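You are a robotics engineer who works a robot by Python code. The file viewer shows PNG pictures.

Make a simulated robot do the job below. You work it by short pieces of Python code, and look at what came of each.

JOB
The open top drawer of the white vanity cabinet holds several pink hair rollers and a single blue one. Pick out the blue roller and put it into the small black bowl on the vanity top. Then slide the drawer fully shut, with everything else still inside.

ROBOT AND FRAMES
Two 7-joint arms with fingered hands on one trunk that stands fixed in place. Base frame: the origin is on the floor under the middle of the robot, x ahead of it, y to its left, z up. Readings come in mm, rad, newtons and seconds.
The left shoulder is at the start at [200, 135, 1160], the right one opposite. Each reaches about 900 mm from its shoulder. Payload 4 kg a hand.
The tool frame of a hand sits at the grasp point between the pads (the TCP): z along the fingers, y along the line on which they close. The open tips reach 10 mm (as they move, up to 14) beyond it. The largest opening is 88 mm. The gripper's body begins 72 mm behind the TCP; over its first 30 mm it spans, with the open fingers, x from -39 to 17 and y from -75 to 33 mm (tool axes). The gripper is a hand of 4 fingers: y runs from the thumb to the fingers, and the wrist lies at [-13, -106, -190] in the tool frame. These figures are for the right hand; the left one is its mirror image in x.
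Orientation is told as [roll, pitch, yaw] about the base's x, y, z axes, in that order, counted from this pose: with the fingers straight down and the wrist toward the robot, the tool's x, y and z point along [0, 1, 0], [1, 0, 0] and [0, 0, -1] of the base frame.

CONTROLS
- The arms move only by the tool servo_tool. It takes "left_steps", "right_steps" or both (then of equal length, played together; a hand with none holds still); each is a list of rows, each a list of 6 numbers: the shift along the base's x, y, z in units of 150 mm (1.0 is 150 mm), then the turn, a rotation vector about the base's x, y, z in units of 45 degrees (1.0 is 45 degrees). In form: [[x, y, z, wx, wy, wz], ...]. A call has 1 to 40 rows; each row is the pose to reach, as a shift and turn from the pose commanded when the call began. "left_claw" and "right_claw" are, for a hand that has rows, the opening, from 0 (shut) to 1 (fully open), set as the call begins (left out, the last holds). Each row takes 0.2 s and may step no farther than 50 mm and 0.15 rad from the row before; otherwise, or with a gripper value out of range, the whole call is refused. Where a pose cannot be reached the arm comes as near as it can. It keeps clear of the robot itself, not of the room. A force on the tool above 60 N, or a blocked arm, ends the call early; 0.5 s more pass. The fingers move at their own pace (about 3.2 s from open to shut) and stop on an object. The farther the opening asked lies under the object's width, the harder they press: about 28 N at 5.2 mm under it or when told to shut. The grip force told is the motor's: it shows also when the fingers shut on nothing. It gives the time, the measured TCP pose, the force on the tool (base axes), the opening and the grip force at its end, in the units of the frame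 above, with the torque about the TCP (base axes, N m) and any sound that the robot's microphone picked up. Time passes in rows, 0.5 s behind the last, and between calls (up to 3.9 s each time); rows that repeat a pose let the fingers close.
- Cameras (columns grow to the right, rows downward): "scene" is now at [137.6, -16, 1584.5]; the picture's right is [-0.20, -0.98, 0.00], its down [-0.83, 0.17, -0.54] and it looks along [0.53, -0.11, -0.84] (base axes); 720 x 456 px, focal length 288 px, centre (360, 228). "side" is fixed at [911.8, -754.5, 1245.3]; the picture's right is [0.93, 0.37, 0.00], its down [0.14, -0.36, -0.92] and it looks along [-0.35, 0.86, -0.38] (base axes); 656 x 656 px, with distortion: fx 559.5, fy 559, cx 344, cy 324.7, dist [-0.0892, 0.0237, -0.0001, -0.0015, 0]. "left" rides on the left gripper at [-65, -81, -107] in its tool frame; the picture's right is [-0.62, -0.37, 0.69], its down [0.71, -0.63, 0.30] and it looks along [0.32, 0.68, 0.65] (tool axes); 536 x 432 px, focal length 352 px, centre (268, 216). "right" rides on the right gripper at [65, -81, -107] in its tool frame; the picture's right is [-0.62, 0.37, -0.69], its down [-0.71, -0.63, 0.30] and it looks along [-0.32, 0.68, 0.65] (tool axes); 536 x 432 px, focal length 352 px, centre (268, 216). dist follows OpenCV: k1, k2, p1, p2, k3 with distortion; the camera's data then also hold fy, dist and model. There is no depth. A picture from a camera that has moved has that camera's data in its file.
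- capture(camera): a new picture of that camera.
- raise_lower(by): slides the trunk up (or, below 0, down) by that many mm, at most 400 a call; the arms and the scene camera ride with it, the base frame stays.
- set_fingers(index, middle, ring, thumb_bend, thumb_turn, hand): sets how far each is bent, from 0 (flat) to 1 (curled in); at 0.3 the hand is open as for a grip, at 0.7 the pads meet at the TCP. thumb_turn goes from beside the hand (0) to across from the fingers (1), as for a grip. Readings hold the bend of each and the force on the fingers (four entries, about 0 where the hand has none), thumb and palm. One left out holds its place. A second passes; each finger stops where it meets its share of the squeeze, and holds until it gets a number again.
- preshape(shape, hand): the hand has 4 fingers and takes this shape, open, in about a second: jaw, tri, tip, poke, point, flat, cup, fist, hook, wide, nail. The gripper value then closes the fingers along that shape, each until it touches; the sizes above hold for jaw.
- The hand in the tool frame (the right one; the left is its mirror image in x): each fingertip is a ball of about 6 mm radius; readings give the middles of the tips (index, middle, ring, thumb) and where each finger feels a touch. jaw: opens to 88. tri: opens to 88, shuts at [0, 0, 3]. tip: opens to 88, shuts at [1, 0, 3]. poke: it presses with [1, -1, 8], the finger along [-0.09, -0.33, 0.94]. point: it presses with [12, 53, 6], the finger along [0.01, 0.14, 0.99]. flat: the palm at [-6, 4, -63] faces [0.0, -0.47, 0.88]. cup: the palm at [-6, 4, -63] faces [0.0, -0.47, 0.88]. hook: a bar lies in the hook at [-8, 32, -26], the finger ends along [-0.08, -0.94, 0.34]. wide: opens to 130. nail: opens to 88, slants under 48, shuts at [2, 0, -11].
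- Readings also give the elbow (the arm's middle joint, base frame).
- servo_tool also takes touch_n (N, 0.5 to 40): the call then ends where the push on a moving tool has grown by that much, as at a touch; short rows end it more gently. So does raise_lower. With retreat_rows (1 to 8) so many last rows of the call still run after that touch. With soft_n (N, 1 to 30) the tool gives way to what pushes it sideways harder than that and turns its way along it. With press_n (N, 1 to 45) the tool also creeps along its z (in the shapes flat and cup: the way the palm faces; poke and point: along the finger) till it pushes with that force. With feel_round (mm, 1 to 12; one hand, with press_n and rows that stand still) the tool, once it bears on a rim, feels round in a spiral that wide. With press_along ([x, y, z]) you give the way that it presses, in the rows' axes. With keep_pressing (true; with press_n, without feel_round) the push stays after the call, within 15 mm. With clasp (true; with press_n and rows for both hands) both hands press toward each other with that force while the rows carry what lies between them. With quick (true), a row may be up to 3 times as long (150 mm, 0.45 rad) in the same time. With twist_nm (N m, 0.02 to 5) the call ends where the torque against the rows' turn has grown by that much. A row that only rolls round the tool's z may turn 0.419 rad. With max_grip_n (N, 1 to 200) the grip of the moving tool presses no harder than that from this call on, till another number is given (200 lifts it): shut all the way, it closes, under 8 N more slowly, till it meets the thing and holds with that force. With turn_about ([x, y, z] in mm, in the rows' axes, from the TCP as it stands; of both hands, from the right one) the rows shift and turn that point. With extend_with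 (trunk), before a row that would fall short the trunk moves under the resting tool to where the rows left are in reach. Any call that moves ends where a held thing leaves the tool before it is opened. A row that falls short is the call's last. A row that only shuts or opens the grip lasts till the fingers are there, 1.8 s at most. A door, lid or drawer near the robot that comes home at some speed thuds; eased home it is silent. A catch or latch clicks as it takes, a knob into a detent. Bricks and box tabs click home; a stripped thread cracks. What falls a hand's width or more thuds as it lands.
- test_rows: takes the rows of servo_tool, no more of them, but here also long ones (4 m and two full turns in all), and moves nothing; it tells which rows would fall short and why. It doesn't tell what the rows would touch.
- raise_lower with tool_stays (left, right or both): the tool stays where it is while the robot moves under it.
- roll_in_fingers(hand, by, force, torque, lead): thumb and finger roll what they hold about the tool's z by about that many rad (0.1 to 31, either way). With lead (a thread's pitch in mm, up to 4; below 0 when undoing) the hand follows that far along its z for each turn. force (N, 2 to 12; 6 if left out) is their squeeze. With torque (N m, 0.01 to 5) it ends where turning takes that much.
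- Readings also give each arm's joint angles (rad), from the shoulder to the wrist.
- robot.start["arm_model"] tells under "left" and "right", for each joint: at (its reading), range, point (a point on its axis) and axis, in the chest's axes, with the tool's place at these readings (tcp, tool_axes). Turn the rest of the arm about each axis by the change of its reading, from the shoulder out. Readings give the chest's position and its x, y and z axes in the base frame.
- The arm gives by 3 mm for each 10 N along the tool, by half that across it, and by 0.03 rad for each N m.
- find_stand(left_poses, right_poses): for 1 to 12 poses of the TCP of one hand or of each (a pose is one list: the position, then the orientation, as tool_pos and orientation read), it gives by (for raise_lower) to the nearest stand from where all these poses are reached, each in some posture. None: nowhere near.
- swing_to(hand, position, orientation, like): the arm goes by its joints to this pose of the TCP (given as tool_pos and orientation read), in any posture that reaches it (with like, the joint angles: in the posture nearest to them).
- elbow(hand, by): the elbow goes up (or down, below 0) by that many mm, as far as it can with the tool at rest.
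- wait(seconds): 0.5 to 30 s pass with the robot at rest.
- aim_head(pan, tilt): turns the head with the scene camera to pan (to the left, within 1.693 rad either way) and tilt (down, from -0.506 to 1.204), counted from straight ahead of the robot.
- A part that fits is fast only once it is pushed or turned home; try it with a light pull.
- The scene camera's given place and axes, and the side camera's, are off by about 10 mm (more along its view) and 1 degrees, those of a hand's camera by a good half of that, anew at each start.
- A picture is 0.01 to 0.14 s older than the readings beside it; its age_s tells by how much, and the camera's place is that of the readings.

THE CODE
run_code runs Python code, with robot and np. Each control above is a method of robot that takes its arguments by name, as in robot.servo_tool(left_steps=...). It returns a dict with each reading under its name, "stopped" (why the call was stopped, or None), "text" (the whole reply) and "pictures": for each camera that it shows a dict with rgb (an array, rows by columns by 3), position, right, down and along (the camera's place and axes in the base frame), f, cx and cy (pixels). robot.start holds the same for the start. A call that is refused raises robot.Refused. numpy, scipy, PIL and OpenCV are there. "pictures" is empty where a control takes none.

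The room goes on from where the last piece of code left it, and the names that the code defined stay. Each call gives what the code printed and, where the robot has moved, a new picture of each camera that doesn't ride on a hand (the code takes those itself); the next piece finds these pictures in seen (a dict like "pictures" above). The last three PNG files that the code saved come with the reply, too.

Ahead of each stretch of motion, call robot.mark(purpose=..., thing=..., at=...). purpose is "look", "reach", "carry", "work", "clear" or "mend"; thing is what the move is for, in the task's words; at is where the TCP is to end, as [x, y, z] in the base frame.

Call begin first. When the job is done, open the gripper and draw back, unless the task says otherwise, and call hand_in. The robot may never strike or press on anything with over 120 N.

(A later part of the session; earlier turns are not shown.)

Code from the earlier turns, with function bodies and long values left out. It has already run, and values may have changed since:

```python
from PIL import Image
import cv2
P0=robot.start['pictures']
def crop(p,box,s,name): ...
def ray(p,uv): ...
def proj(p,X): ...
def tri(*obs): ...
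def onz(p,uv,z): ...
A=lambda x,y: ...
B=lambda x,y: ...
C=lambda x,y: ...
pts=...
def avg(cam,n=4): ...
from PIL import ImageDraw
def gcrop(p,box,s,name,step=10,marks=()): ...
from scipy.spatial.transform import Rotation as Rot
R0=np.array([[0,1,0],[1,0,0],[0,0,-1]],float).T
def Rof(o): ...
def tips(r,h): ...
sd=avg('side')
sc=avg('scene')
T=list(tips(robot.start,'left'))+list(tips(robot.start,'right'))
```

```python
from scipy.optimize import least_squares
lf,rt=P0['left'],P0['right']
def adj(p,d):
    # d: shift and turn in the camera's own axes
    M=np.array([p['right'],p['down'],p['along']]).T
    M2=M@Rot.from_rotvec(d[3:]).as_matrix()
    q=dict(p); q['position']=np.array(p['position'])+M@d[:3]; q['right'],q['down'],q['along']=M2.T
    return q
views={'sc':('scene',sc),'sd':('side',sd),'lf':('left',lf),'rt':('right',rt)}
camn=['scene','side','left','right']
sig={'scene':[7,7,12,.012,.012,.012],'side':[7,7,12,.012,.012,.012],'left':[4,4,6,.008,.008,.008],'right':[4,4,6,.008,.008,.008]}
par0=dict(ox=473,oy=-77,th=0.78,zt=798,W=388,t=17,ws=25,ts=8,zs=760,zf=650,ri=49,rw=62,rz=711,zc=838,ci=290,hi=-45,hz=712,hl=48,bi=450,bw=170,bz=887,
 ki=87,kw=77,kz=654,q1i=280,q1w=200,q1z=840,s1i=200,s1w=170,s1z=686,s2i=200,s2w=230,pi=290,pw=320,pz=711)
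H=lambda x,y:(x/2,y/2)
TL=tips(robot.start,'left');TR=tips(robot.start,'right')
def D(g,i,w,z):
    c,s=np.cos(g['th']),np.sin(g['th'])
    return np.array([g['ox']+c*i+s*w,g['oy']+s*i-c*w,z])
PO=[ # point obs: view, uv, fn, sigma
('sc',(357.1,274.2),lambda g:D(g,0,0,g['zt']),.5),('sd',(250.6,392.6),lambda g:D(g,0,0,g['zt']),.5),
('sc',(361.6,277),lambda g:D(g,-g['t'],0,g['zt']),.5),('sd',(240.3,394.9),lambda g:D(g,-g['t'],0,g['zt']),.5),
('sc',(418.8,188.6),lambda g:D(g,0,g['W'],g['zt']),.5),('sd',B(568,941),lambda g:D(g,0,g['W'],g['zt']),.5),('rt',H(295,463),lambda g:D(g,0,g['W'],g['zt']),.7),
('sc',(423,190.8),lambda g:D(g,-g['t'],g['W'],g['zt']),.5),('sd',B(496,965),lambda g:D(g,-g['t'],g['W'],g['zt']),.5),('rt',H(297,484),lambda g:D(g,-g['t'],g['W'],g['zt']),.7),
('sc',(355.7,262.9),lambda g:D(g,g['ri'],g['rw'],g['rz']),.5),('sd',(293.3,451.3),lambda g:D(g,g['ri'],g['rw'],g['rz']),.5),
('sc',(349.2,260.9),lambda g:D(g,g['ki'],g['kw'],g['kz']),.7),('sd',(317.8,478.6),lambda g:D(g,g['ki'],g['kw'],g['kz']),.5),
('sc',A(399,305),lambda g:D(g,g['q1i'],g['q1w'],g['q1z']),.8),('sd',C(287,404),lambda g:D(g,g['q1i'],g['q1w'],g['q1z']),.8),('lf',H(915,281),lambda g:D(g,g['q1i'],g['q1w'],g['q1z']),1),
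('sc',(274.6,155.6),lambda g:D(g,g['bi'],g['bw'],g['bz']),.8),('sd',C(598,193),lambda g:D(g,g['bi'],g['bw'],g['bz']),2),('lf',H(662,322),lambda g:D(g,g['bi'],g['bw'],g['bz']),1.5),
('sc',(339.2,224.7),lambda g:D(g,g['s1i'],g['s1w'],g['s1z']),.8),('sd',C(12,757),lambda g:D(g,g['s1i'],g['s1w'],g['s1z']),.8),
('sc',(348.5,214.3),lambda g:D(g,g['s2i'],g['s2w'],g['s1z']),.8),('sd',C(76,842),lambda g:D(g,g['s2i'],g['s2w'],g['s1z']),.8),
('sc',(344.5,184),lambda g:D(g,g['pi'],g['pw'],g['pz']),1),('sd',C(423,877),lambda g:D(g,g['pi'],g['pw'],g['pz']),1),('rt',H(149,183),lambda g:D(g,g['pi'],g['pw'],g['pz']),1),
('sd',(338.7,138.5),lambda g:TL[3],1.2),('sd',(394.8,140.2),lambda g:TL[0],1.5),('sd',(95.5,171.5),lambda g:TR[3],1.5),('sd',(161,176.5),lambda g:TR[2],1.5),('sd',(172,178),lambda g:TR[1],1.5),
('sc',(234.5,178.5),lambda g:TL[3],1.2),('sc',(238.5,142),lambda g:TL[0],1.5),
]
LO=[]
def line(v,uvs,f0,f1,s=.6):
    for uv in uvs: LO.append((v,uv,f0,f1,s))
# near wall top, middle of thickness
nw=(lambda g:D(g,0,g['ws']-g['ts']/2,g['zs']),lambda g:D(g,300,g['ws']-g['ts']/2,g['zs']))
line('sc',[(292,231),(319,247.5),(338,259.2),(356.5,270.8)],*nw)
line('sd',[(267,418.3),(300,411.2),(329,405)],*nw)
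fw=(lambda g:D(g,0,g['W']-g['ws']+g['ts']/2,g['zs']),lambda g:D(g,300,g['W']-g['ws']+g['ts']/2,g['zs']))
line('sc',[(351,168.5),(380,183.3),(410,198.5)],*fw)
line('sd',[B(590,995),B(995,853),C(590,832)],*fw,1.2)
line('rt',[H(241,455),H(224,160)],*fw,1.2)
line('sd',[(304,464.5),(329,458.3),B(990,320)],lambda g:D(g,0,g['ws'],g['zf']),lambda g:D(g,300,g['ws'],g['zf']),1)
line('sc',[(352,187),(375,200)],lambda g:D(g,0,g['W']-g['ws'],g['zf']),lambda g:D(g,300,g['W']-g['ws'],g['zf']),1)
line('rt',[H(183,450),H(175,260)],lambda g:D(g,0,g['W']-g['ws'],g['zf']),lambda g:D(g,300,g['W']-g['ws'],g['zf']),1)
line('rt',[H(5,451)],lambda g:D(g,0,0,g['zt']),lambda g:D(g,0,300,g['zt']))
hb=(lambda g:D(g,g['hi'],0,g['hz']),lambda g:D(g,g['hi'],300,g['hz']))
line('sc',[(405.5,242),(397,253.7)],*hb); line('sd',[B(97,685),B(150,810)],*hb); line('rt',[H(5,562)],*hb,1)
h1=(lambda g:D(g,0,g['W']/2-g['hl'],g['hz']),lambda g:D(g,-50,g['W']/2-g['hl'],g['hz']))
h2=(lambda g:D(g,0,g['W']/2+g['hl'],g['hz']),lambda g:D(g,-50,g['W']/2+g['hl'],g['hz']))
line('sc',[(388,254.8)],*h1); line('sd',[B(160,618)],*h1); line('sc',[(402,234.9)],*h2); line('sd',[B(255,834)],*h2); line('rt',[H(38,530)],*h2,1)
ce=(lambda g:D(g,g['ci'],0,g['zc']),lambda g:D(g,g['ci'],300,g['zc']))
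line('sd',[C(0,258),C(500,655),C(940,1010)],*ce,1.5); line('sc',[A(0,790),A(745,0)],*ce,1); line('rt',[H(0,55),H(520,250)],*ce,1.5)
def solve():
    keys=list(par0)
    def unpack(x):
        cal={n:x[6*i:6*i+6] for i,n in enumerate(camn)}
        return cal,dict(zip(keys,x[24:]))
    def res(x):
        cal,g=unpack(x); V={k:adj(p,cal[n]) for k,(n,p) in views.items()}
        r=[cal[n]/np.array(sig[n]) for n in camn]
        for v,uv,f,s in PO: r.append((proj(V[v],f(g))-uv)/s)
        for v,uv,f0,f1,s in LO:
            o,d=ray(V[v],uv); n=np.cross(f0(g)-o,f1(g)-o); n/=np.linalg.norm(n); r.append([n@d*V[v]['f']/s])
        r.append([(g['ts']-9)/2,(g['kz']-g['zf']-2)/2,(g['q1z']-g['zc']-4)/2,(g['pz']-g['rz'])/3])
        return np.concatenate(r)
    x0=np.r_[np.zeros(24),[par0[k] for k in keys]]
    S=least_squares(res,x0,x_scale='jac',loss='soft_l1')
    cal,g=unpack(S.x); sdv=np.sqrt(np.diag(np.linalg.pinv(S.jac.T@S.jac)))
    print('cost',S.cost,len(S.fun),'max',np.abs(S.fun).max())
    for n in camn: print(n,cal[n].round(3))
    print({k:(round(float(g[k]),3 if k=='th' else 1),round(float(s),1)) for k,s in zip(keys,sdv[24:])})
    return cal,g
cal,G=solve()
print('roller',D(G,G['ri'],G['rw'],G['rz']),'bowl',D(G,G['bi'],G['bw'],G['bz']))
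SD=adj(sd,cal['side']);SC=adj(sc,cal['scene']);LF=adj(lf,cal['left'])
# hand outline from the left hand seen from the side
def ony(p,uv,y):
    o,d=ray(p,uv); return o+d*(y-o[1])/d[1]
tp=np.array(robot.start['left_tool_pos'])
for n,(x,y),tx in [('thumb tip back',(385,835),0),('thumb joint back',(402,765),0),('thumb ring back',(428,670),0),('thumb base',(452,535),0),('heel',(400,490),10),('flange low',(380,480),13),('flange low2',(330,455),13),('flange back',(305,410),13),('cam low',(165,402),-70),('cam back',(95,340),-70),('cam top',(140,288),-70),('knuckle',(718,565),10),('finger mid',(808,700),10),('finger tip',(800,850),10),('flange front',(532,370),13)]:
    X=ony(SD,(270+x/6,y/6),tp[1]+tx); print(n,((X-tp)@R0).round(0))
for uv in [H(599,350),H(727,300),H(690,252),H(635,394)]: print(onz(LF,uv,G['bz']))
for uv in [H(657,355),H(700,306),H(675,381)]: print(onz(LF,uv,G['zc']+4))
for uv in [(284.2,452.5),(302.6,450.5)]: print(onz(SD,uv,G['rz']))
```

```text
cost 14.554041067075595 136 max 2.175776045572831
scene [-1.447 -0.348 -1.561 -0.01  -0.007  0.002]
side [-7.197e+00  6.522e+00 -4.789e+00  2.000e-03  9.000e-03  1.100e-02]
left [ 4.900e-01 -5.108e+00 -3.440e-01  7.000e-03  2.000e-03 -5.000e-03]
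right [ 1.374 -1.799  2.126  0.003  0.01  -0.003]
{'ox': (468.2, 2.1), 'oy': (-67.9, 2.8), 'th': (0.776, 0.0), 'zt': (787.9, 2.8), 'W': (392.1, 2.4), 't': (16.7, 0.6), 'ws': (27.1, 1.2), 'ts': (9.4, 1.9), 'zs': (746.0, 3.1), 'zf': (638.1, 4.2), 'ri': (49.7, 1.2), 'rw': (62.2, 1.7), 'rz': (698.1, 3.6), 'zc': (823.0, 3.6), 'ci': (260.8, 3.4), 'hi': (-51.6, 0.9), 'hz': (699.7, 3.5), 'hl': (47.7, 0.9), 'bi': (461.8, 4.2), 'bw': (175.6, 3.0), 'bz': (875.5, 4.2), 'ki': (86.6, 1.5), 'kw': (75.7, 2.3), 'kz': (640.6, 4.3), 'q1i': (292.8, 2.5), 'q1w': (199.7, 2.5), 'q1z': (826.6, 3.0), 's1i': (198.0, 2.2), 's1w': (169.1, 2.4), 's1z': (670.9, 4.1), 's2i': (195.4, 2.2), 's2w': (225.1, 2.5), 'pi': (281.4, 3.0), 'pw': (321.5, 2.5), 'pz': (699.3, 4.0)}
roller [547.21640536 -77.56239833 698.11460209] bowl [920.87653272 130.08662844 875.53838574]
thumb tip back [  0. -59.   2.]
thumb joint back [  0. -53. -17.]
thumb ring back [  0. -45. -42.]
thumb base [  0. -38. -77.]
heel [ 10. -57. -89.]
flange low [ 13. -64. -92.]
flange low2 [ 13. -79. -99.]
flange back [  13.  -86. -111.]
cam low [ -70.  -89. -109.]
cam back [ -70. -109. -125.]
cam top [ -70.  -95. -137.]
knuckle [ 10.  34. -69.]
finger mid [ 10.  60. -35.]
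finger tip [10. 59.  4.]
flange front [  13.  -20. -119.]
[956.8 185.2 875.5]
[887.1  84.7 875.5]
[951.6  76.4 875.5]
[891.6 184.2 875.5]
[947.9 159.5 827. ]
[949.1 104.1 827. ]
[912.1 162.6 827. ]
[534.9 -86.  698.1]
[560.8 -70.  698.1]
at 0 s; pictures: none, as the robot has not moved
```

```python
def hand_spheres(op):
    h=op/2+6; S=[]
    def cap(a,b,r):
        for t in np.linspace(0,1,7): S.append(np.r_[np.array(a)*(1-t)+np.array(b)*t,r])
    k=(50-h)
    cap([0,-h-1,1],[0,-45+.68*k,-17],8); cap([0,-45+.68*k,-17],[0,-36+.35*k,-42],9); cap([0,-36+.35*k,-42],[0,-27,-77],12)
    for x0,x1,ym in [(-5,-11,40),(9,9,52),(23,30,50)]:
        cap([x0,h+1,1],[(x0+x1)/2,ym-.35*k,-35],8.5); cap([(x0+x1)/2,ym-.35*k,-35],[x1,24,-68],9); cap([x1,24,-68],[x1*.8,-40,-97],10)
    ax=np.array([0,.6,.8]);u=np.array([0,.8,-.6])
    for t in (60,75,88,102):
        for a in np.linspace(0,2*np.pi,36): S.append(np.r_[np.array([13,-106,-190])+t*ax+31*(np.cos(a)*u+np.sin(a)*np.array([1,0,0])),0])
    S.append([-69,-90,-116,19]); cap([-62,-85,-115],[-5,-65,-108],7)
    return np.array(S)
ein=np.array([np.cos(G['th']),np.sin(G['th']),0]); ew=np.array([ein[1],-ein[0],0]); O=D(G,0,0,0)
def clear(pos,o,op):
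    S=hand_spheres(op); X=pos+S[:,:3]@Rof(o).T-O; Q=np.c_[X@ein,X@ew,X[:,2]]; out=[]
    for lo,hi in [([-17,0,600],[0,392,G['zt']]),([0,17,600],[400,G['ws'],G['zs']])]:
        d=np.linalg.norm(np.maximum(0,np.maximum(lo-Q,Q-hi)),axis=1)-S[:,3]; i=d.argmin(); out.append((round(d[i],1),S[i,:3].round(0).tolist()))
    return out
RT=D(G,G['ri'],G['rw'],G['rz'])
for al in (12,15,18,22):
    for yw in (10,20,28,35):
        print(al,yw,clear(RT-[0,0,14],np.radians([0,al,yw]),50))
cmd={h:(np.array(robot.start[h+'_tool_pos'],float),Rot.from_euler('xyz',robot.start[h+'_orientation'])) for h in ('left','right')}
def row(h,p,R):
    p0,Q0=cmd[h]; return list(np.r_[(np.array(p)-p0)/150,(R*Q0.inv()).as_rotvec()/(np.pi/4)])
E=lambda r,p,y:Rot.from_euler('xyz',[r,p,y],degrees=True)
for al in (10,14,18):
    print(al,robot.test_rows(left_steps=[row('left',RT+[0,0,100],E(0,18,25)),row('left',RT-[0,0,14],E(0,18,25)),row('left',RT+[20,10,230],E(0,18,25)),row('left',[916,131,950],E(0,al,5)),row('left',[916,131,873],E(0,al,5))])['text'])
```

```text
12 10 [(np.float64(10.4), [-5.0, -65.0, -93.0]), (np.float64(9.3), [0.0, -32.0, 1.0])]
12 20 [(np.float64(7.0), [-0.0, -67.0, -92.0]), (np.float64(11.4), [29.0, 13.0, -73.0])]
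12 28 [(np.float64(4.6), [5.0, -69.0, -90.0]), (np.float64(6.6), [29.0, 13.0, -73.0])]
12 35 [(np.float64(2.7), [5.0, -69.0, -90.0]), (np.float64(1.6), [30.0, 24.0, -68.0])]
15 10 [(np.float64(14.5), [-24.0, -72.0, -110.0]), (np.float64(9.4), [0.0, -32.0, 1.0])]
15 20 [(np.float64(12.2), [-0.0, -67.0, -92.0]), (np.float64(12.4), [29.0, 13.0, -73.0])]
15 28 [(np.float64(9.9), [5.0, -69.0, -90.0]), (np.float64(7.0), [29.0, 13.0, -73.0])]
15 35 [(np.float64(8.1), [10.0, -70.0, -90.0]), (np.float64(2.2), [30.0, 24.0, -68.0])]
18 10 [(np.float64(16.3), [0.0, -32.0, 1.0]), (np.float64(9.7), [0.0, -32.0, 1.0])]
18 20 [(np.float64(13.7), [0.0, -32.0, 1.0]), (np.float64(13.4), [28.0, 3.0, -78.0])]
18 28 [(np.float64(12.2), [0.0, -32.0, 1.0]), (np.float64(7.5), [29.0, 13.0, -73.0])]
18 35 [(np.float64(11.3), [0.0, -32.0, 1.0]), (np.float64(2.7), [29.0, 13.0, -73.0])]
22 10 [(np.float64(16.9), [0.0, -32.0, 1.0]), (np.float64(10.1), [0.0, -32.0, 1.0])]
22 20 [(np.float64(14.3), [0.0, -32.0, 1.0]), (np.float64(14.4), [28.0, 3.0, -78.0])]
22 28 [(np.float64(12.8), [0.0, -32.0, 1.0]), (np.float64(8.5), [29.0, 13.0, -73.0])]
22 35 [(np.float64(12.0), [0.0, -32.0, 1.0]), (np.float64(3.0), [29.0, 13.0, -73.0])]
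10 every row is in reach
left fingertips at the last pose, as now bent (base frame): [[963.0, 130.0, 864.0], [963.0, 144.0, 863.0], [962.0, 158.0, 866.0], [866.0, 127.0, 882.0]]
14 every row is in reach
left fingertips at the last pose, as now bent (base frame): [[962.0, 130.0, 861.0], [962.0, 144.0, 859.0], [961.0, 158.0, 862.0], [867.0, 127.0, 885.0]]
18 every row is in reach
left fingertips at the last pose, as now bent (base frame): [[961.0, 130.0, 857.0], [961.0, 144.0, 856.0], [961.0, 158.0, 859.0], [867.0, 127.0, 889.0]]
at 0 s; pictures: scene, side
```

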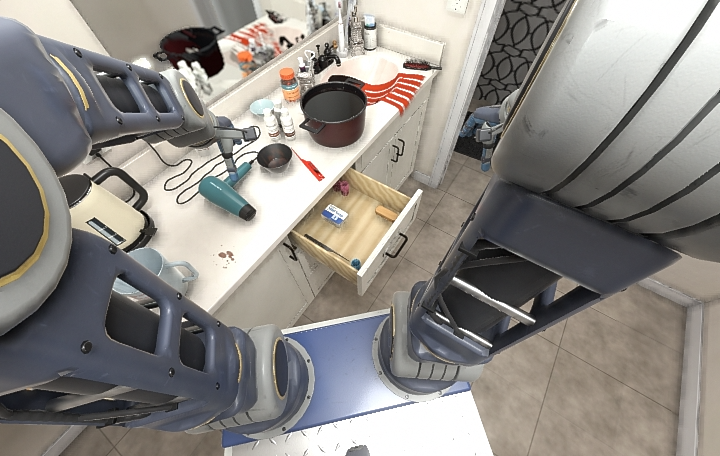

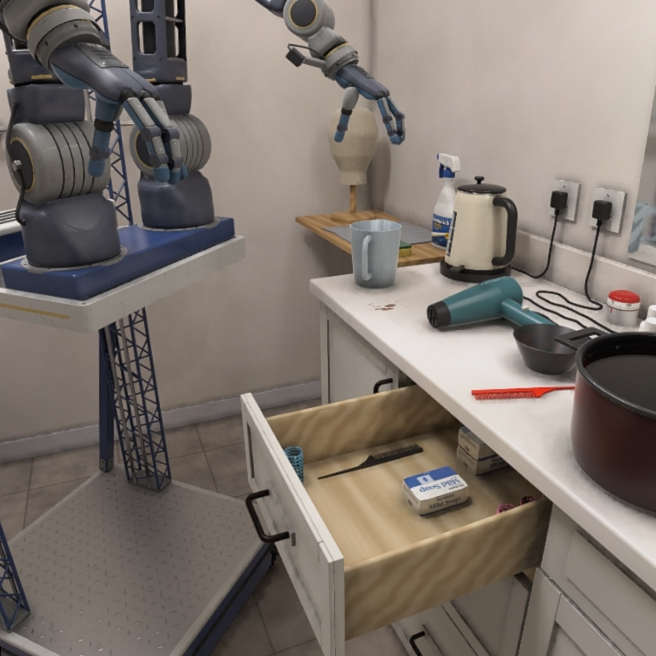

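```python
from scipy.special import comb
from scipy.spatial.transform import Slerp
def path(h,ctrl,R1,n,rot=(0,1)):
    p0,Q0=cmd[h]; Pn=np.array([p0]+[np.array(c,float) for c in ctrl]); m=len(Pn)-1
    t=np.linspace(0,1,400); Bz=sum(np.outer(comb(m,i)*t**i*(1-t)**(m-i),Pn[i]) for i in range(m+1))
    L=np.r_[0,np.cumsum(np.linalg.norm(np.diff(Bz,axis=0),axis=1))]+t*1e-6
    R1=Q0 if R1 is None else R1; rv=(R1*Q0.inv()).as_rotvec(); out=[]
    for k in range(1,n+1):
        s=k/n; s=.15*s+.85*(3*s*s-2*s**3)
        p=np.array([np.interp(s*L[-1],L,Bz[:,j]) for j in range(3)])
        out.append((p,Rot.from_rotvec(rv*np.clip((s-rot[0])/(rot[1]-rot[0]),0,1))*Q0))
    return out
def show(r,h):
    print('stopped',r['stopped']); print('\n'.join(l for l in r['text'].split('\n') if not l.startswith('right_' if h=='left' else 'left_')))
def go(h,poses,claw=None,**kw):
    a={h+'_steps':[row(h,p,R) for p,R in poses]}
    if claw is not None: a[h+'_claw']=claw
    r=robot.servo_tool(**a,**kw)
    cmd[h]=poses[-1] if not r['stopped'] else (np.array(r[h+'_tool_pos'],float),Rot.from_euler('xyz',r[h+'_orientation']))
    show(r,h); return r
RG=E(0,17,18)
hov=np.array([551,-79,770.])
robot.mark(purpose='reach',thing='blue roller',at=hov.tolist())
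r1=go('left',path('left',[[560,-70,1010],hov],RG,16,rot=(0,.85)),claw=0.58)
print(r1['pictures'].keys())
lf1=avg('left');sd1=avg('side');sc1=avg('scene')
T=list(tips(r1,'left'))+[RT,RT-[0,0,60]]
gcrop(adj(lf1,cal['left']),(0,0,536,432),2,'a.png',50,marks=T)
gcrop(adj(sd1,cal['side']),(210,300,370,500),5,'b.png',marks=T)
gcrop(adj(sc1,cal['scene']),(290,200,430,320),7,'c.png',marks=T)
```

```text
stopped None
clock: 4.5
left_tool_pos: [549.5, -78.1, 771.4]
left_orientation: [0.0, 0.291, 0.313]
left_contact_force: [0.1, -0.7, 0.2]
left_torque: [0.03, 0.02, 0.01]
left_width: 50.7
left_finger_force: 0.0
left_shape: jaw
left_bend: [0.47, 0.47, 0.47, 0.47, 1.0]
left_finger forces: [0.0, 0.0, 0.0, 0.0, 0.1, 0.0]
left_fingertips: [[-5.4, 31.0, 3.4], [8.5, 32.6, 2.8], [23.1, 32.7, -0.2], [-0.3, -32.2, 3.3]]
left_joint angles: [-0.34, 1.096, 0.316, 2.084, -2.047, 0.595, 2.817]
left_elbow: [509.8, 12.1, 1290.6]
left joints allow a turn about the tool's z of: [6.283, -2.967]
trunk travel left (down, up): [-615.0, 155.0]
chest position: [202.0, 0.1, 1157.9]
chest axes: [[1.0, 0.0, -0.0013], [0.0, 1.0, 0.0003], [0.0013, -0.0003, 1.0]]
head pan, tilt: [-0.206, 1.004]
dict_keys([])
at 4 s; pictures: scene, side, a.png, b.png, c.png
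```

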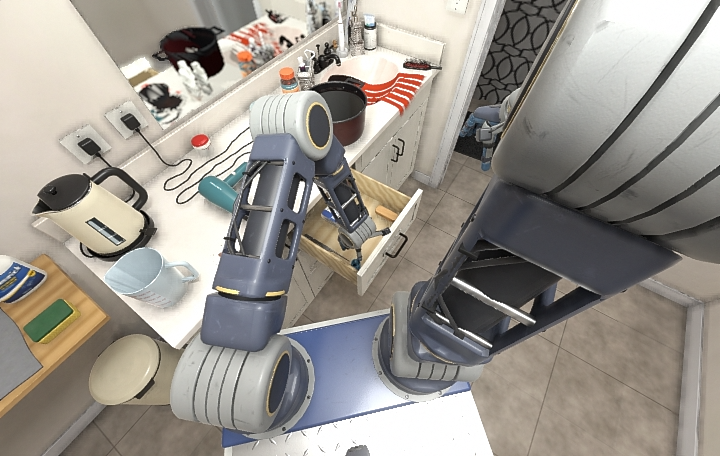

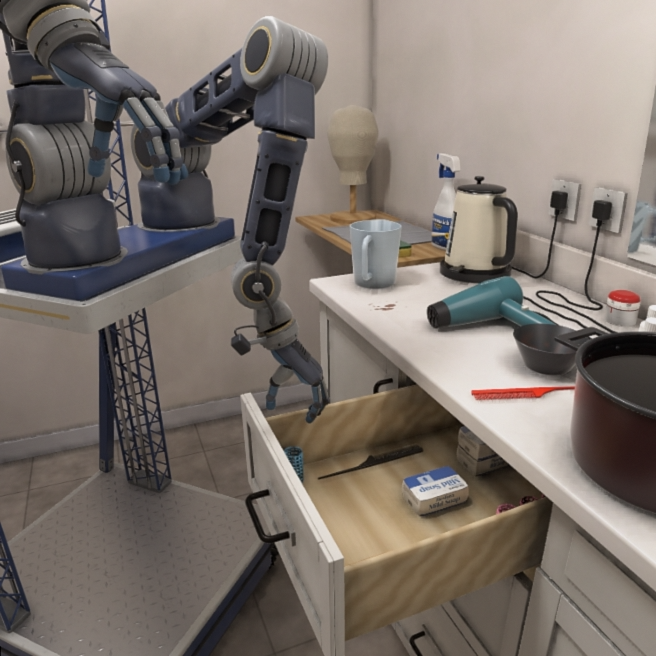

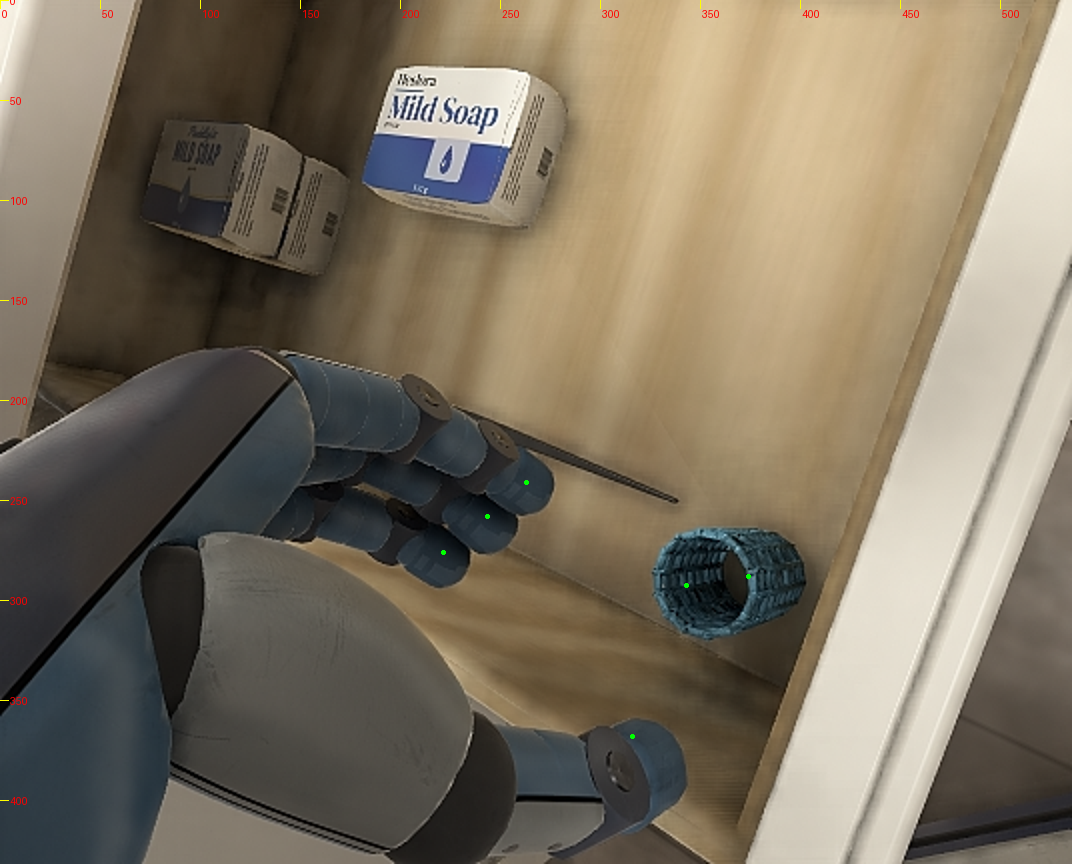

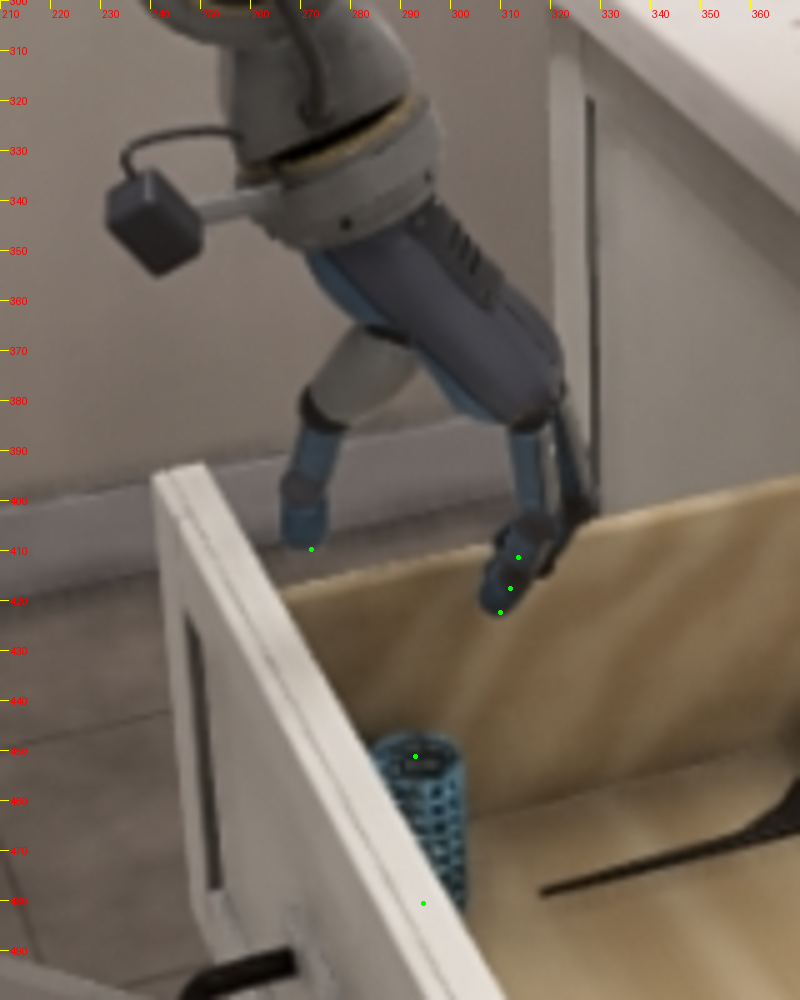

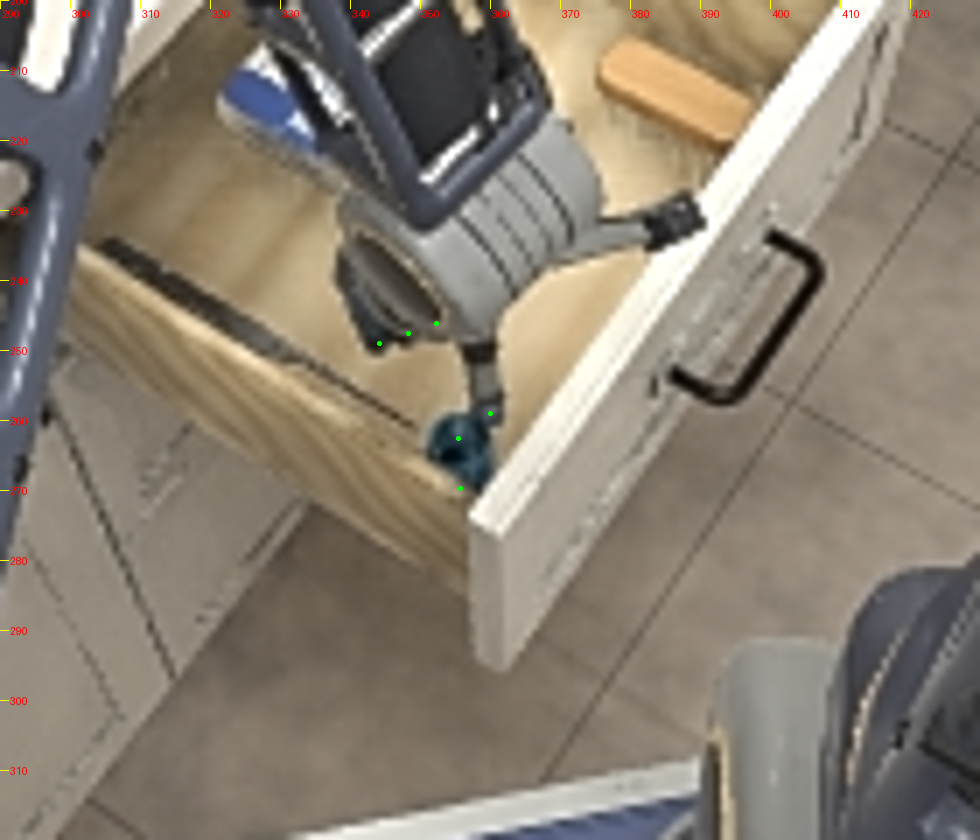

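```python
views.update(lf1=('left',lf1),sd1=('side',sd1),sc1=('scene',sc1))
T1=tips(r1,'left')
par0.update(tf=9,rr=15)
PO+=[('lf1',H(701,584),lambda g:D(g,g['ri'],g['rw'],g['rz']),1),
('lf1',H(679,501),lambda g:D(g,g['ki'],g['kw'],g['kz']),.8),
('lf1',H(493,204),lambda g:D(g,g['s1i'],g['s1w'],g['s1z']),1.5),
('lf1',H(529,70),lambda g:D(g,g['s2i'],g['s2w'],g['s1z']),1.5),
('lf1',H(527,484),lambda g:T1[0],3),('lf1',H(491,524),lambda g:T1[1],3),('lf1',H(444,559),lambda g:T1[2],3),('lf1',H(647,765),lambda g:T1[3],5),
('sd1',(271.2,406),lambda g:T1[3],.7),('sd1',(309.8,419.2),lambda g:T1[0],.7),
('sc1',(359.7,258.7),lambda g:T1[3],.7),('sc1',(344,248.2),lambda g:T1[2],1),
]
line('lf1',[H(748,860),H(1060,3)],lambda g:D(g,0,0,g['zt']),lambda g:D(g,0,300,g['zt']),1.5)
line('lf1',[H(905,860),H(1070,425)],lambda g:D(g,-g['t'],0,g['zt']),lambda g:D(g,-g['t'],300,g['zt']),1.5)
line('lf1',[H(738,828),H(1036,3)],lambda g:D(g,g['tf'],0,g['zs']),lambda g:D(g,g['tf'],300,g['zs']),1.5)
line('lf1',[H(520,555),H(780,690)],lambda g:D(g,0,g['ws'],g['zf']),lambda g:D(g,300,g['ws'],g['zf']),1.5)
line('lf1',[H(655,826),H(710,860)],lambda g:D(g,0,g['ws']-g['ts'],g['zs']),lambda g:D(g,300,g['ws']-g['ts'],g['zs']),2)
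line('lf1',[H(135,3),H(28,420)],*ce,2)
cal,G=solve()
RT=D(G,G['ri'],G['rw'],G['rz']);print('roller',RT,'bowl',D(G,G['bi'],G['bw'],G['bz']))
ring=[RT+[15*np.cos(a),15*np.sin(a),dz] for a in np.linspace(0,6.28,17) for dz in (0,G['zf']-G['rz'])]
gcrop(adj(lf1,cal['left']),(180,180,460,432),4,'a.png',50,marks=list(T1)+ring)
gcrop(adj(sd1,cal['side']),(210,300,370,500),5,'b.png',marks=list(T1)+ring)
SD=adj(sd1,cal['side']); Rm=Rof(r1['left_orientation']); tp=np.array(r1['left_tool_pos'])
for n,(x,y),tx in [('thumb tip back',(281,535),0),('thumb joint back',(280,490),0),('thumb ring back',(299,398),0),('heel',(310,275),10),('flange low',(300,250),5),('flange low2',(262,232),13),('flange back',(238,200),13),('cam low',(158,277),-70)]:
    o,d=ray(SD,(210+x/5,300+y/5)); o=(o-tp)@Rm; d=d@Rm; print(n,(o+d*(tx-o[0])/d[0]).round(0))
```

```text
cost 45.79202689192868 172 max 11.732344168263296
scene [ 2.037e+00 -5.040e-01 -4.792e+00 -1.000e-02 -1.000e-02 -2.000e-03]
side [-2.6540e+00  7.1770e+00 -1.3195e+01 -1.0000e-03  6.0000e-03  9.0000e-03]
left [-2.450e-01 -6.812e+00  4.844e+00  3.000e-03  2.000e-03 -0.000e+00]
right [ 1.748 -1.556  3.82   0.004  0.012 -0.007]
{'ox': (469.2, 1.0), 'oy': (-69.5, 1.3), 'th': (0.78, 0.0), 'zt': (783.3, 1.3), 'W': (395.0, 1.8), 't': (17.4, 0.5), 'ws': (26.6, 1.0), 'ts': (8.4, 1.3), 'zs': (740.6, 1.5), 'zf': (631.2, 2.2), 'ri': (50.2, 0.8), 'rw': (62.2, 1.1), 'rz': (692.1, 1.8), 'zc': (792.5, 12.4), 'ci': (281.5, 10.2), 'hi': (-52.4, 0.8), 'hz': (694.1, 1.7), 'hl': (48.1, 0.8), 'bi': (466.5, 3.3), 'bw': (176.7, 2.6), 'bz': (871.0, 3.4), 'ki': (88.0, 1.1), 'kw': (76.2, 1.2), 'kz': (633.9, 2.1), 'q1i': (297.4, 1.8), 'q1w': (199.9, 2.2), 'q1z': (819.9, 2.3), 's1i': (199.4, 1.5), 's1w': (170.9, 1.6), 's1z': (665.7, 1.9), 's2i': (197.9, 2.0), 's2w': (228.2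, 1.8), 'pi': (284.2, 2.3), 'pw': (324.6, 2.0), 'pz': (693.4, 2.4), 'tf': (10.2, 0.7), 'rr': (1456.1, 0.0)}
roller [548.68089214 -78.34616671 692.11564865] bowl [925.04412961 133.16406311 871.03409857]
thumb tip back [  0. -41.   7.]
thumb joint back [  0. -45.  -9.]
thumb ring back [  0. -47. -44.]
heel [ 10. -54. -82.]
flange low [  5. -59. -92.]
flange low2 [ 13. -72. -90.]
flange back [ 13. -82. -98.]
cam low [ -70.  -90. -109.]
at 4 s; pictures: a.png, b.png
```

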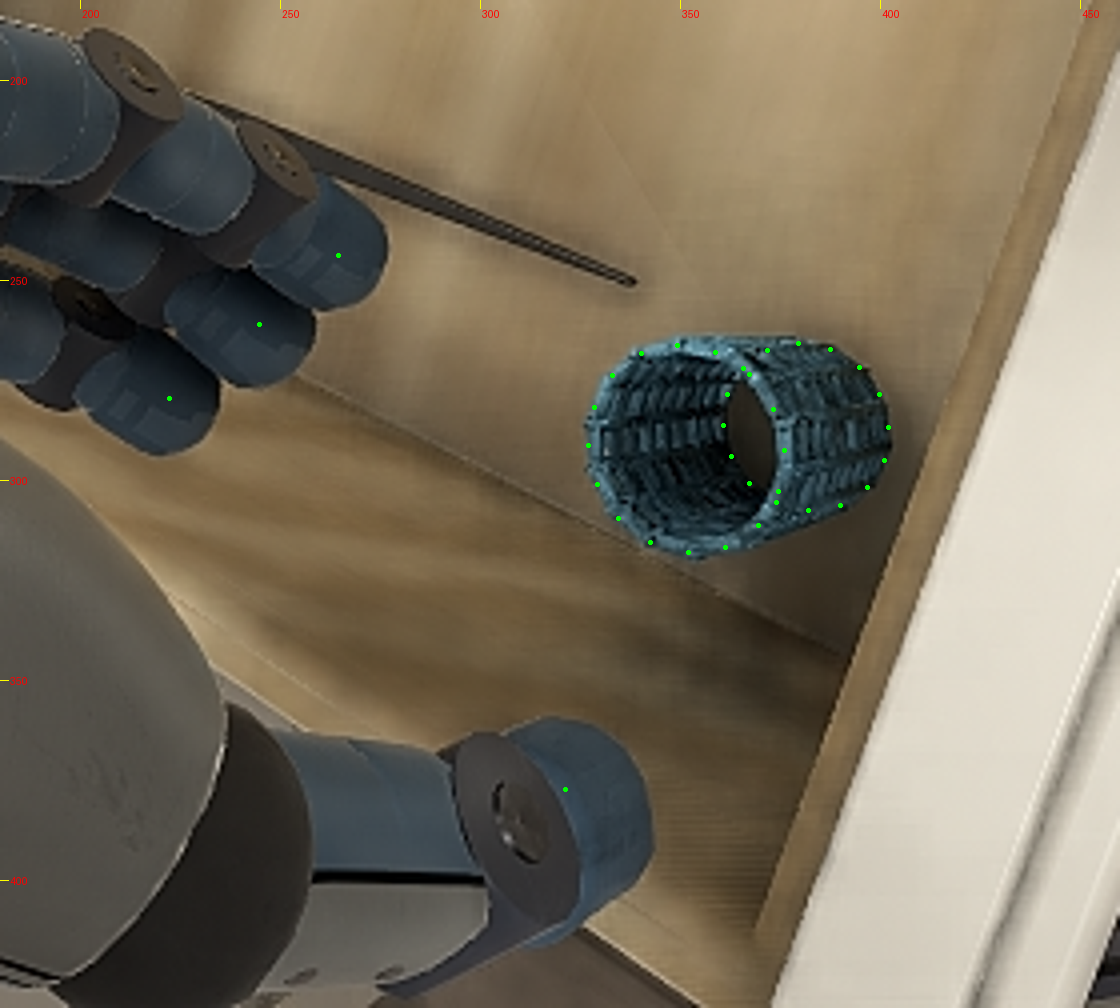

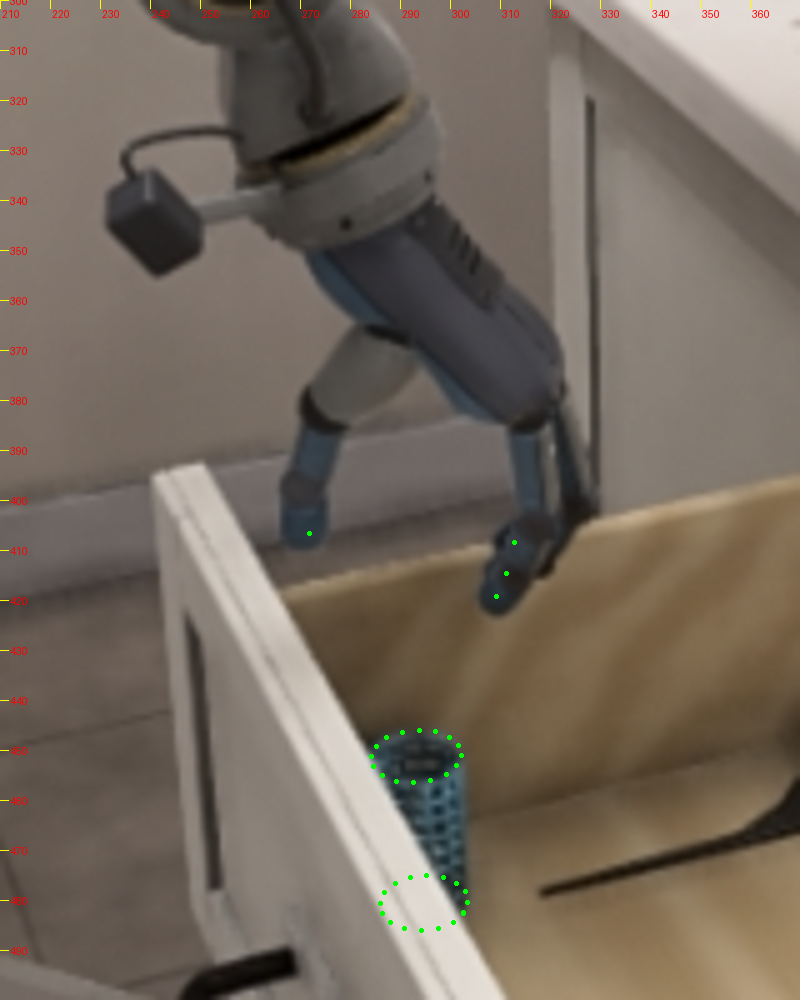

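```python
LO=LO[:-2]; par0.pop('rr')
cal,G=solve()
RT=D(G,G['ri'],G['rw'],G['rz']);print('roller',RT,'bowl',D(G,G['bi'],G['bw'],G['bz']))
off=cmd['left'][0]-np.array(r1['left_tool_pos'])
RG=E(0,17,8); gp=RT+[1.2,-1.3,-15]
ps=path('left',[gp+off+[0,0,60],gp+off+[0,0,30],gp+off],RG,12,rot=(0,.45))
t=robot.test_rows(left_steps=[row('left',*p) for p in ps])['text'];print(t)
if 'every row' in t:
    robot.mark(purpose='reach',thing='blue roller',at=gp.round(1).tolist())
    r2=go('left',ps,claw=0.49,touch_n=4)
    lf2=avg('left',2);sd2=avg('side',2)
    gcrop(adj(lf2,cal['left']),(0,0,536,432),2,'a.png',50,marks=list(tips(r2,'left'))+[RT])
    gcrop(adj(sd2,cal['side']),(210,320,370,520),5,'b.png',marks=list(tips(r2,'left'))+[RT])
```

```text
cost 22.17889484657595 170 max 2.5515250775894307
scene [ 1.947e+00 -9.150e-01 -3.603e+00 -1.100e-02 -1.000e-02 -3.000e-03]
side [-2.3610e+00  6.5940e+00 -1.3083e+01 -1.0000e-03  6.0000e-03  7.0000e-03]
left [-3.660e-01 -5.955e+00  6.715e+00  5.000e-03  3.000e-03 -2.000e-03]
right [ 2.13  -1.79   2.375  0.006  0.012 -0.006]
{'ox': (469.8, 1.0), 'oy': (-69.3, 1.3), 'th': (0.781, 0.0), 'zt': (783.3, 1.3), 'W': (394.7, 1.8), 't': (17.3, 0.5), 'ws': (26.7, 1.0), 'ts': (8.3, 1.3), 'zs': (740.7, 1.5), 'zf': (631.2, 2.2), 'ri': (50.0, 0.8), 'rw': (62.1, 1.1), 'rz': (692.1, 1.8), 'zc': (818.5, 2.8), 'ci': (263.3, 3.2), 'hi': (-52.4, 0.8), 'hz': (694.0, 1.7), 'hl': (48.0, 0.9), 'bi': (465.4, 3.1), 'bw': (176.8, 2.5), 'bz': (871.6, 3.3), 'ki': (87.6, 1.0), 'kw': (76.0, 1.2), 'kz': (633.9, 2.0), 'q1i': (296.4, 1.9), 'q1w': (200.1, 2.1), 'q1z': (822.0, 1.9), 's1i': (199.2, 1.7), 's1w': (170.4, 1.6), 's1z': (665.4, 1.9), 's2i': (198.1, 1.8), 's2w': (227.5, 1.7), 'pi': (284.6, 2.4), 'pw': (324.1, 2.0), 'pz': (693.6, 2.5), 'tf': (10.1, 0.7)}
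roller [549.00830029 -78.18286789 692.10701581] bowl [924.77788845 132.83492925 871.58916988]
every row is in reach
left fingertips at the last pose, as now bent (base frame): [[580.0, -81.0, 665.0], [579.0, -67.0, 665.0], [578.0, -53.0, 668.0], [520.0, -85.0, 683.0]]
stopped None
clock: 8.9
left_tool_pos: [550.4, -80.0, 675.9]
left_orientation: [0.005, 0.292, 0.141]
left_contact_force: [0.1, -0.3, -0.2]
left_torque: [0.0, 0.04, 0.02]
left_width: 42.1
left_finger_force: 0.1
left_shape: jaw
left_bend: [0.51, 0.51, 0.5, 0.5, 1.0]
left_finger forces: [0.0, 0.0, 0.1, 0.0, 0.1, 0.0]
left_fingertips: [[-5.2, 26.5, 2.8], [9.4, 27.0, 2.8], [24.1, 28.4, 0.5], [-0.2, -27.4, 2.2]]
left_joint angles: [-0.199, 1.415, 0.429, 1.906, -2.279, 0.747, 2.669]
left_elbow: [550.2, 48.7, 1182.5]
left joints allow a turn about the tool's z of: [6.283, -2.793]
trunk travel left (down, up): [-615.0, 155.0]
chest position: [201.1, -0.3, 1158.6]
chest axes: [[1.0, 0.0, -0.0014], [0.0, 1.0, 0.0003], [0.0014, -0.0003, 1.0]]
head pan, tilt: [-0.206, 1.004]
at 9 s; pictures: scene, side, a.png, b.png
```

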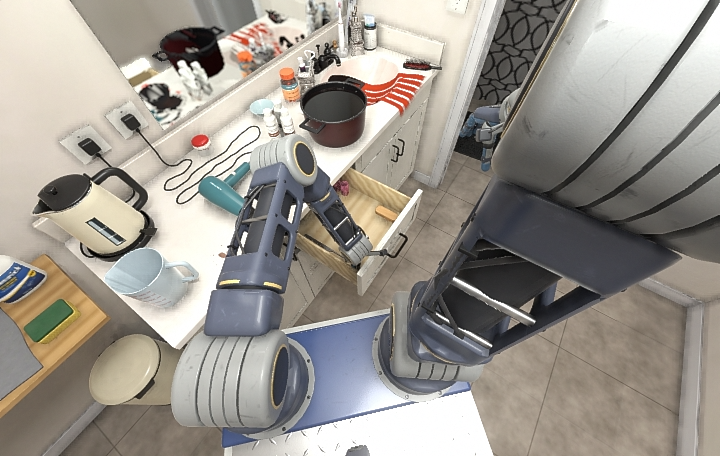

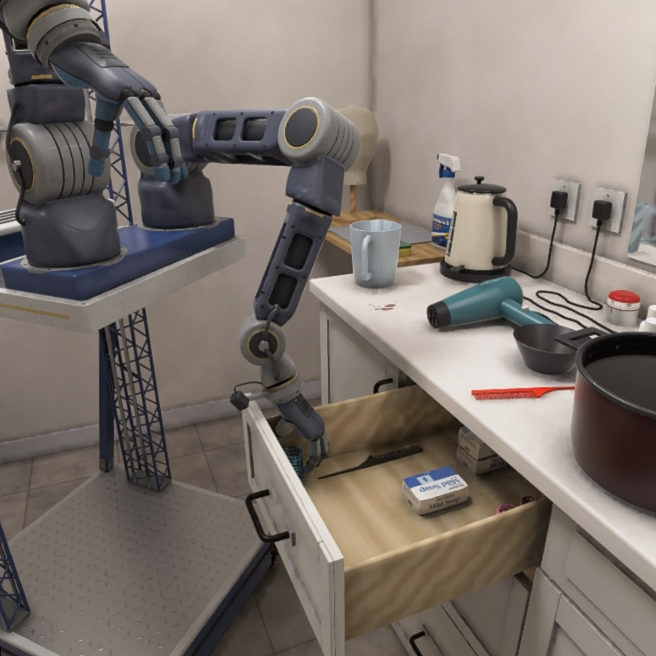

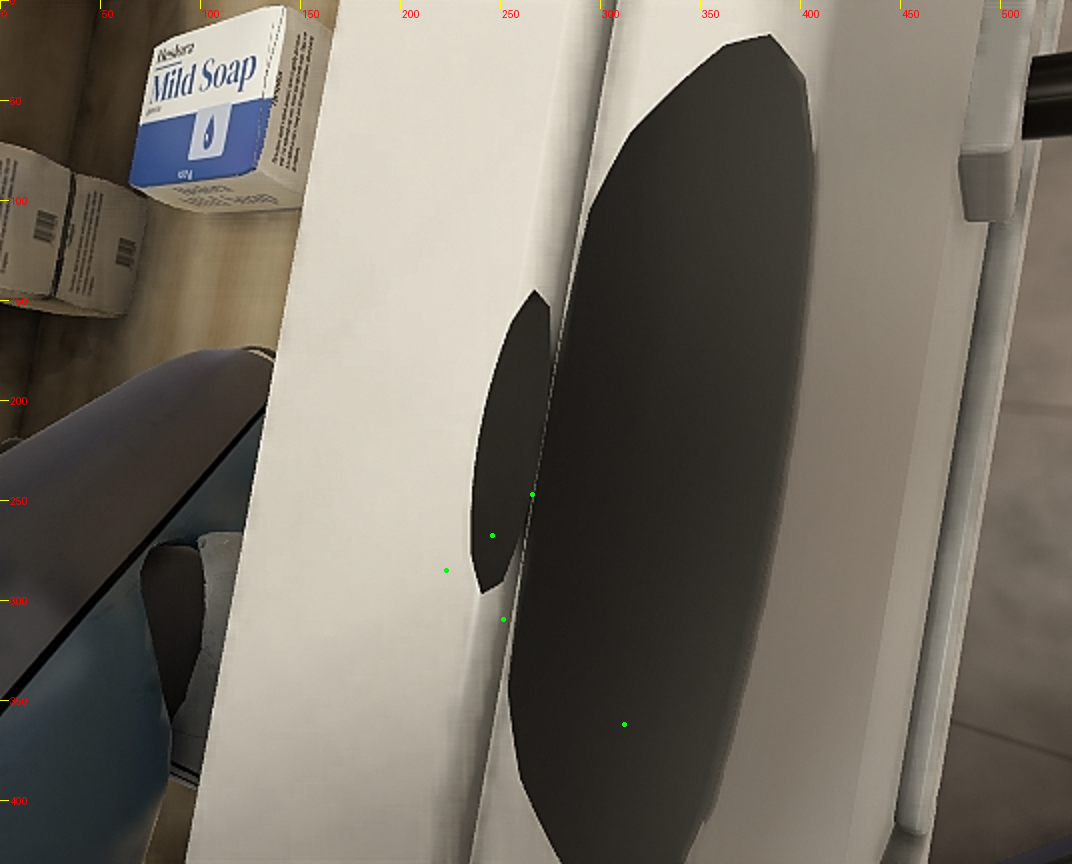

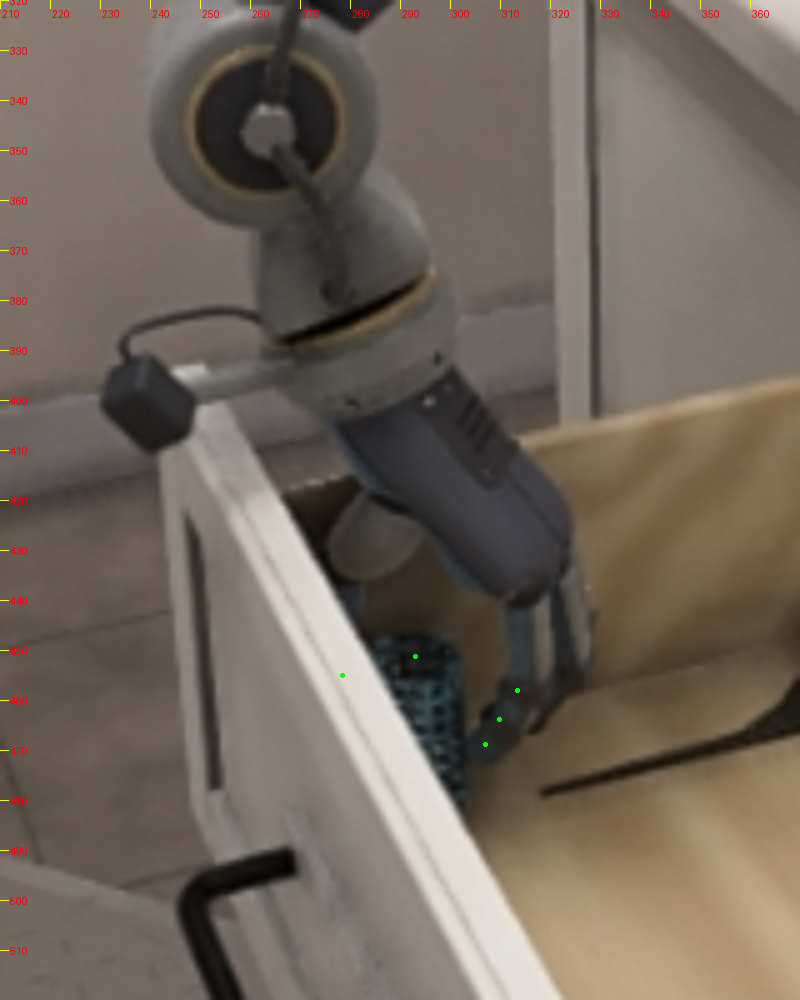

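```python
r3=go('left',[cmd['left']],claw=0.0,max_grip_n=8)
sd3=avg('side',2)
gcrop(adj(sd3,cal['side']),(250,400,350,500),8,'b.png',marks=list(tips(r3,'left'))+[RT])
```

```text
stopped None
clock: 10.6
left_tool_pos: [550.4, -80.1, 676.2]
left_orientation: [0.005, 0.292, 0.141]
left_contact_force: [0.2, -0.2, 0.8]
left_mean force: [0.0, 0.13, 0.58]
left_torque: [0.02, 0.01, 0.01]
left_width: 25.8
left_finger_force: 5.6
left_shape: jaw
left_bend: [0.59, 0.59, 0.64, 0.57, 1.0]
left_finger forces: [2.7, 2.2, 0.1, 0.0, 5.2, 0.0]
left_fingertips: [[-5.0, 17.3, 3.2], [9.2, 18.4, 2.9], [22.6, 12.9, 0.1], [-0.1, -20.5, 2.7]]
left_touch: [[-3.7, 14.3, 4.1], [8.0, 14.3, 3.8], -, [1.7, -15.7, 1.4]]
left_joint angles: [-0.199, 1.415, 0.429, 1.906, -2.279, 0.747, 2.669]
left_elbow: [550.2, 48.7, 1182.5]
left joints allow a turn about the tool's z of: [6.283, -2.793]
trunk travel left (down, up): [-615.0, 155.0]
chest position: [201.1, -0.4, 1158.6]
chest axes: [[1.0, 0.0, -0.0014], [0.0, 1.0, 0.0003], [0.0014, -0.0003, 1.0]]
head pan, tilt: [-0.206, 1.004]
at 11 s; pictures: scene, side, b.png
```

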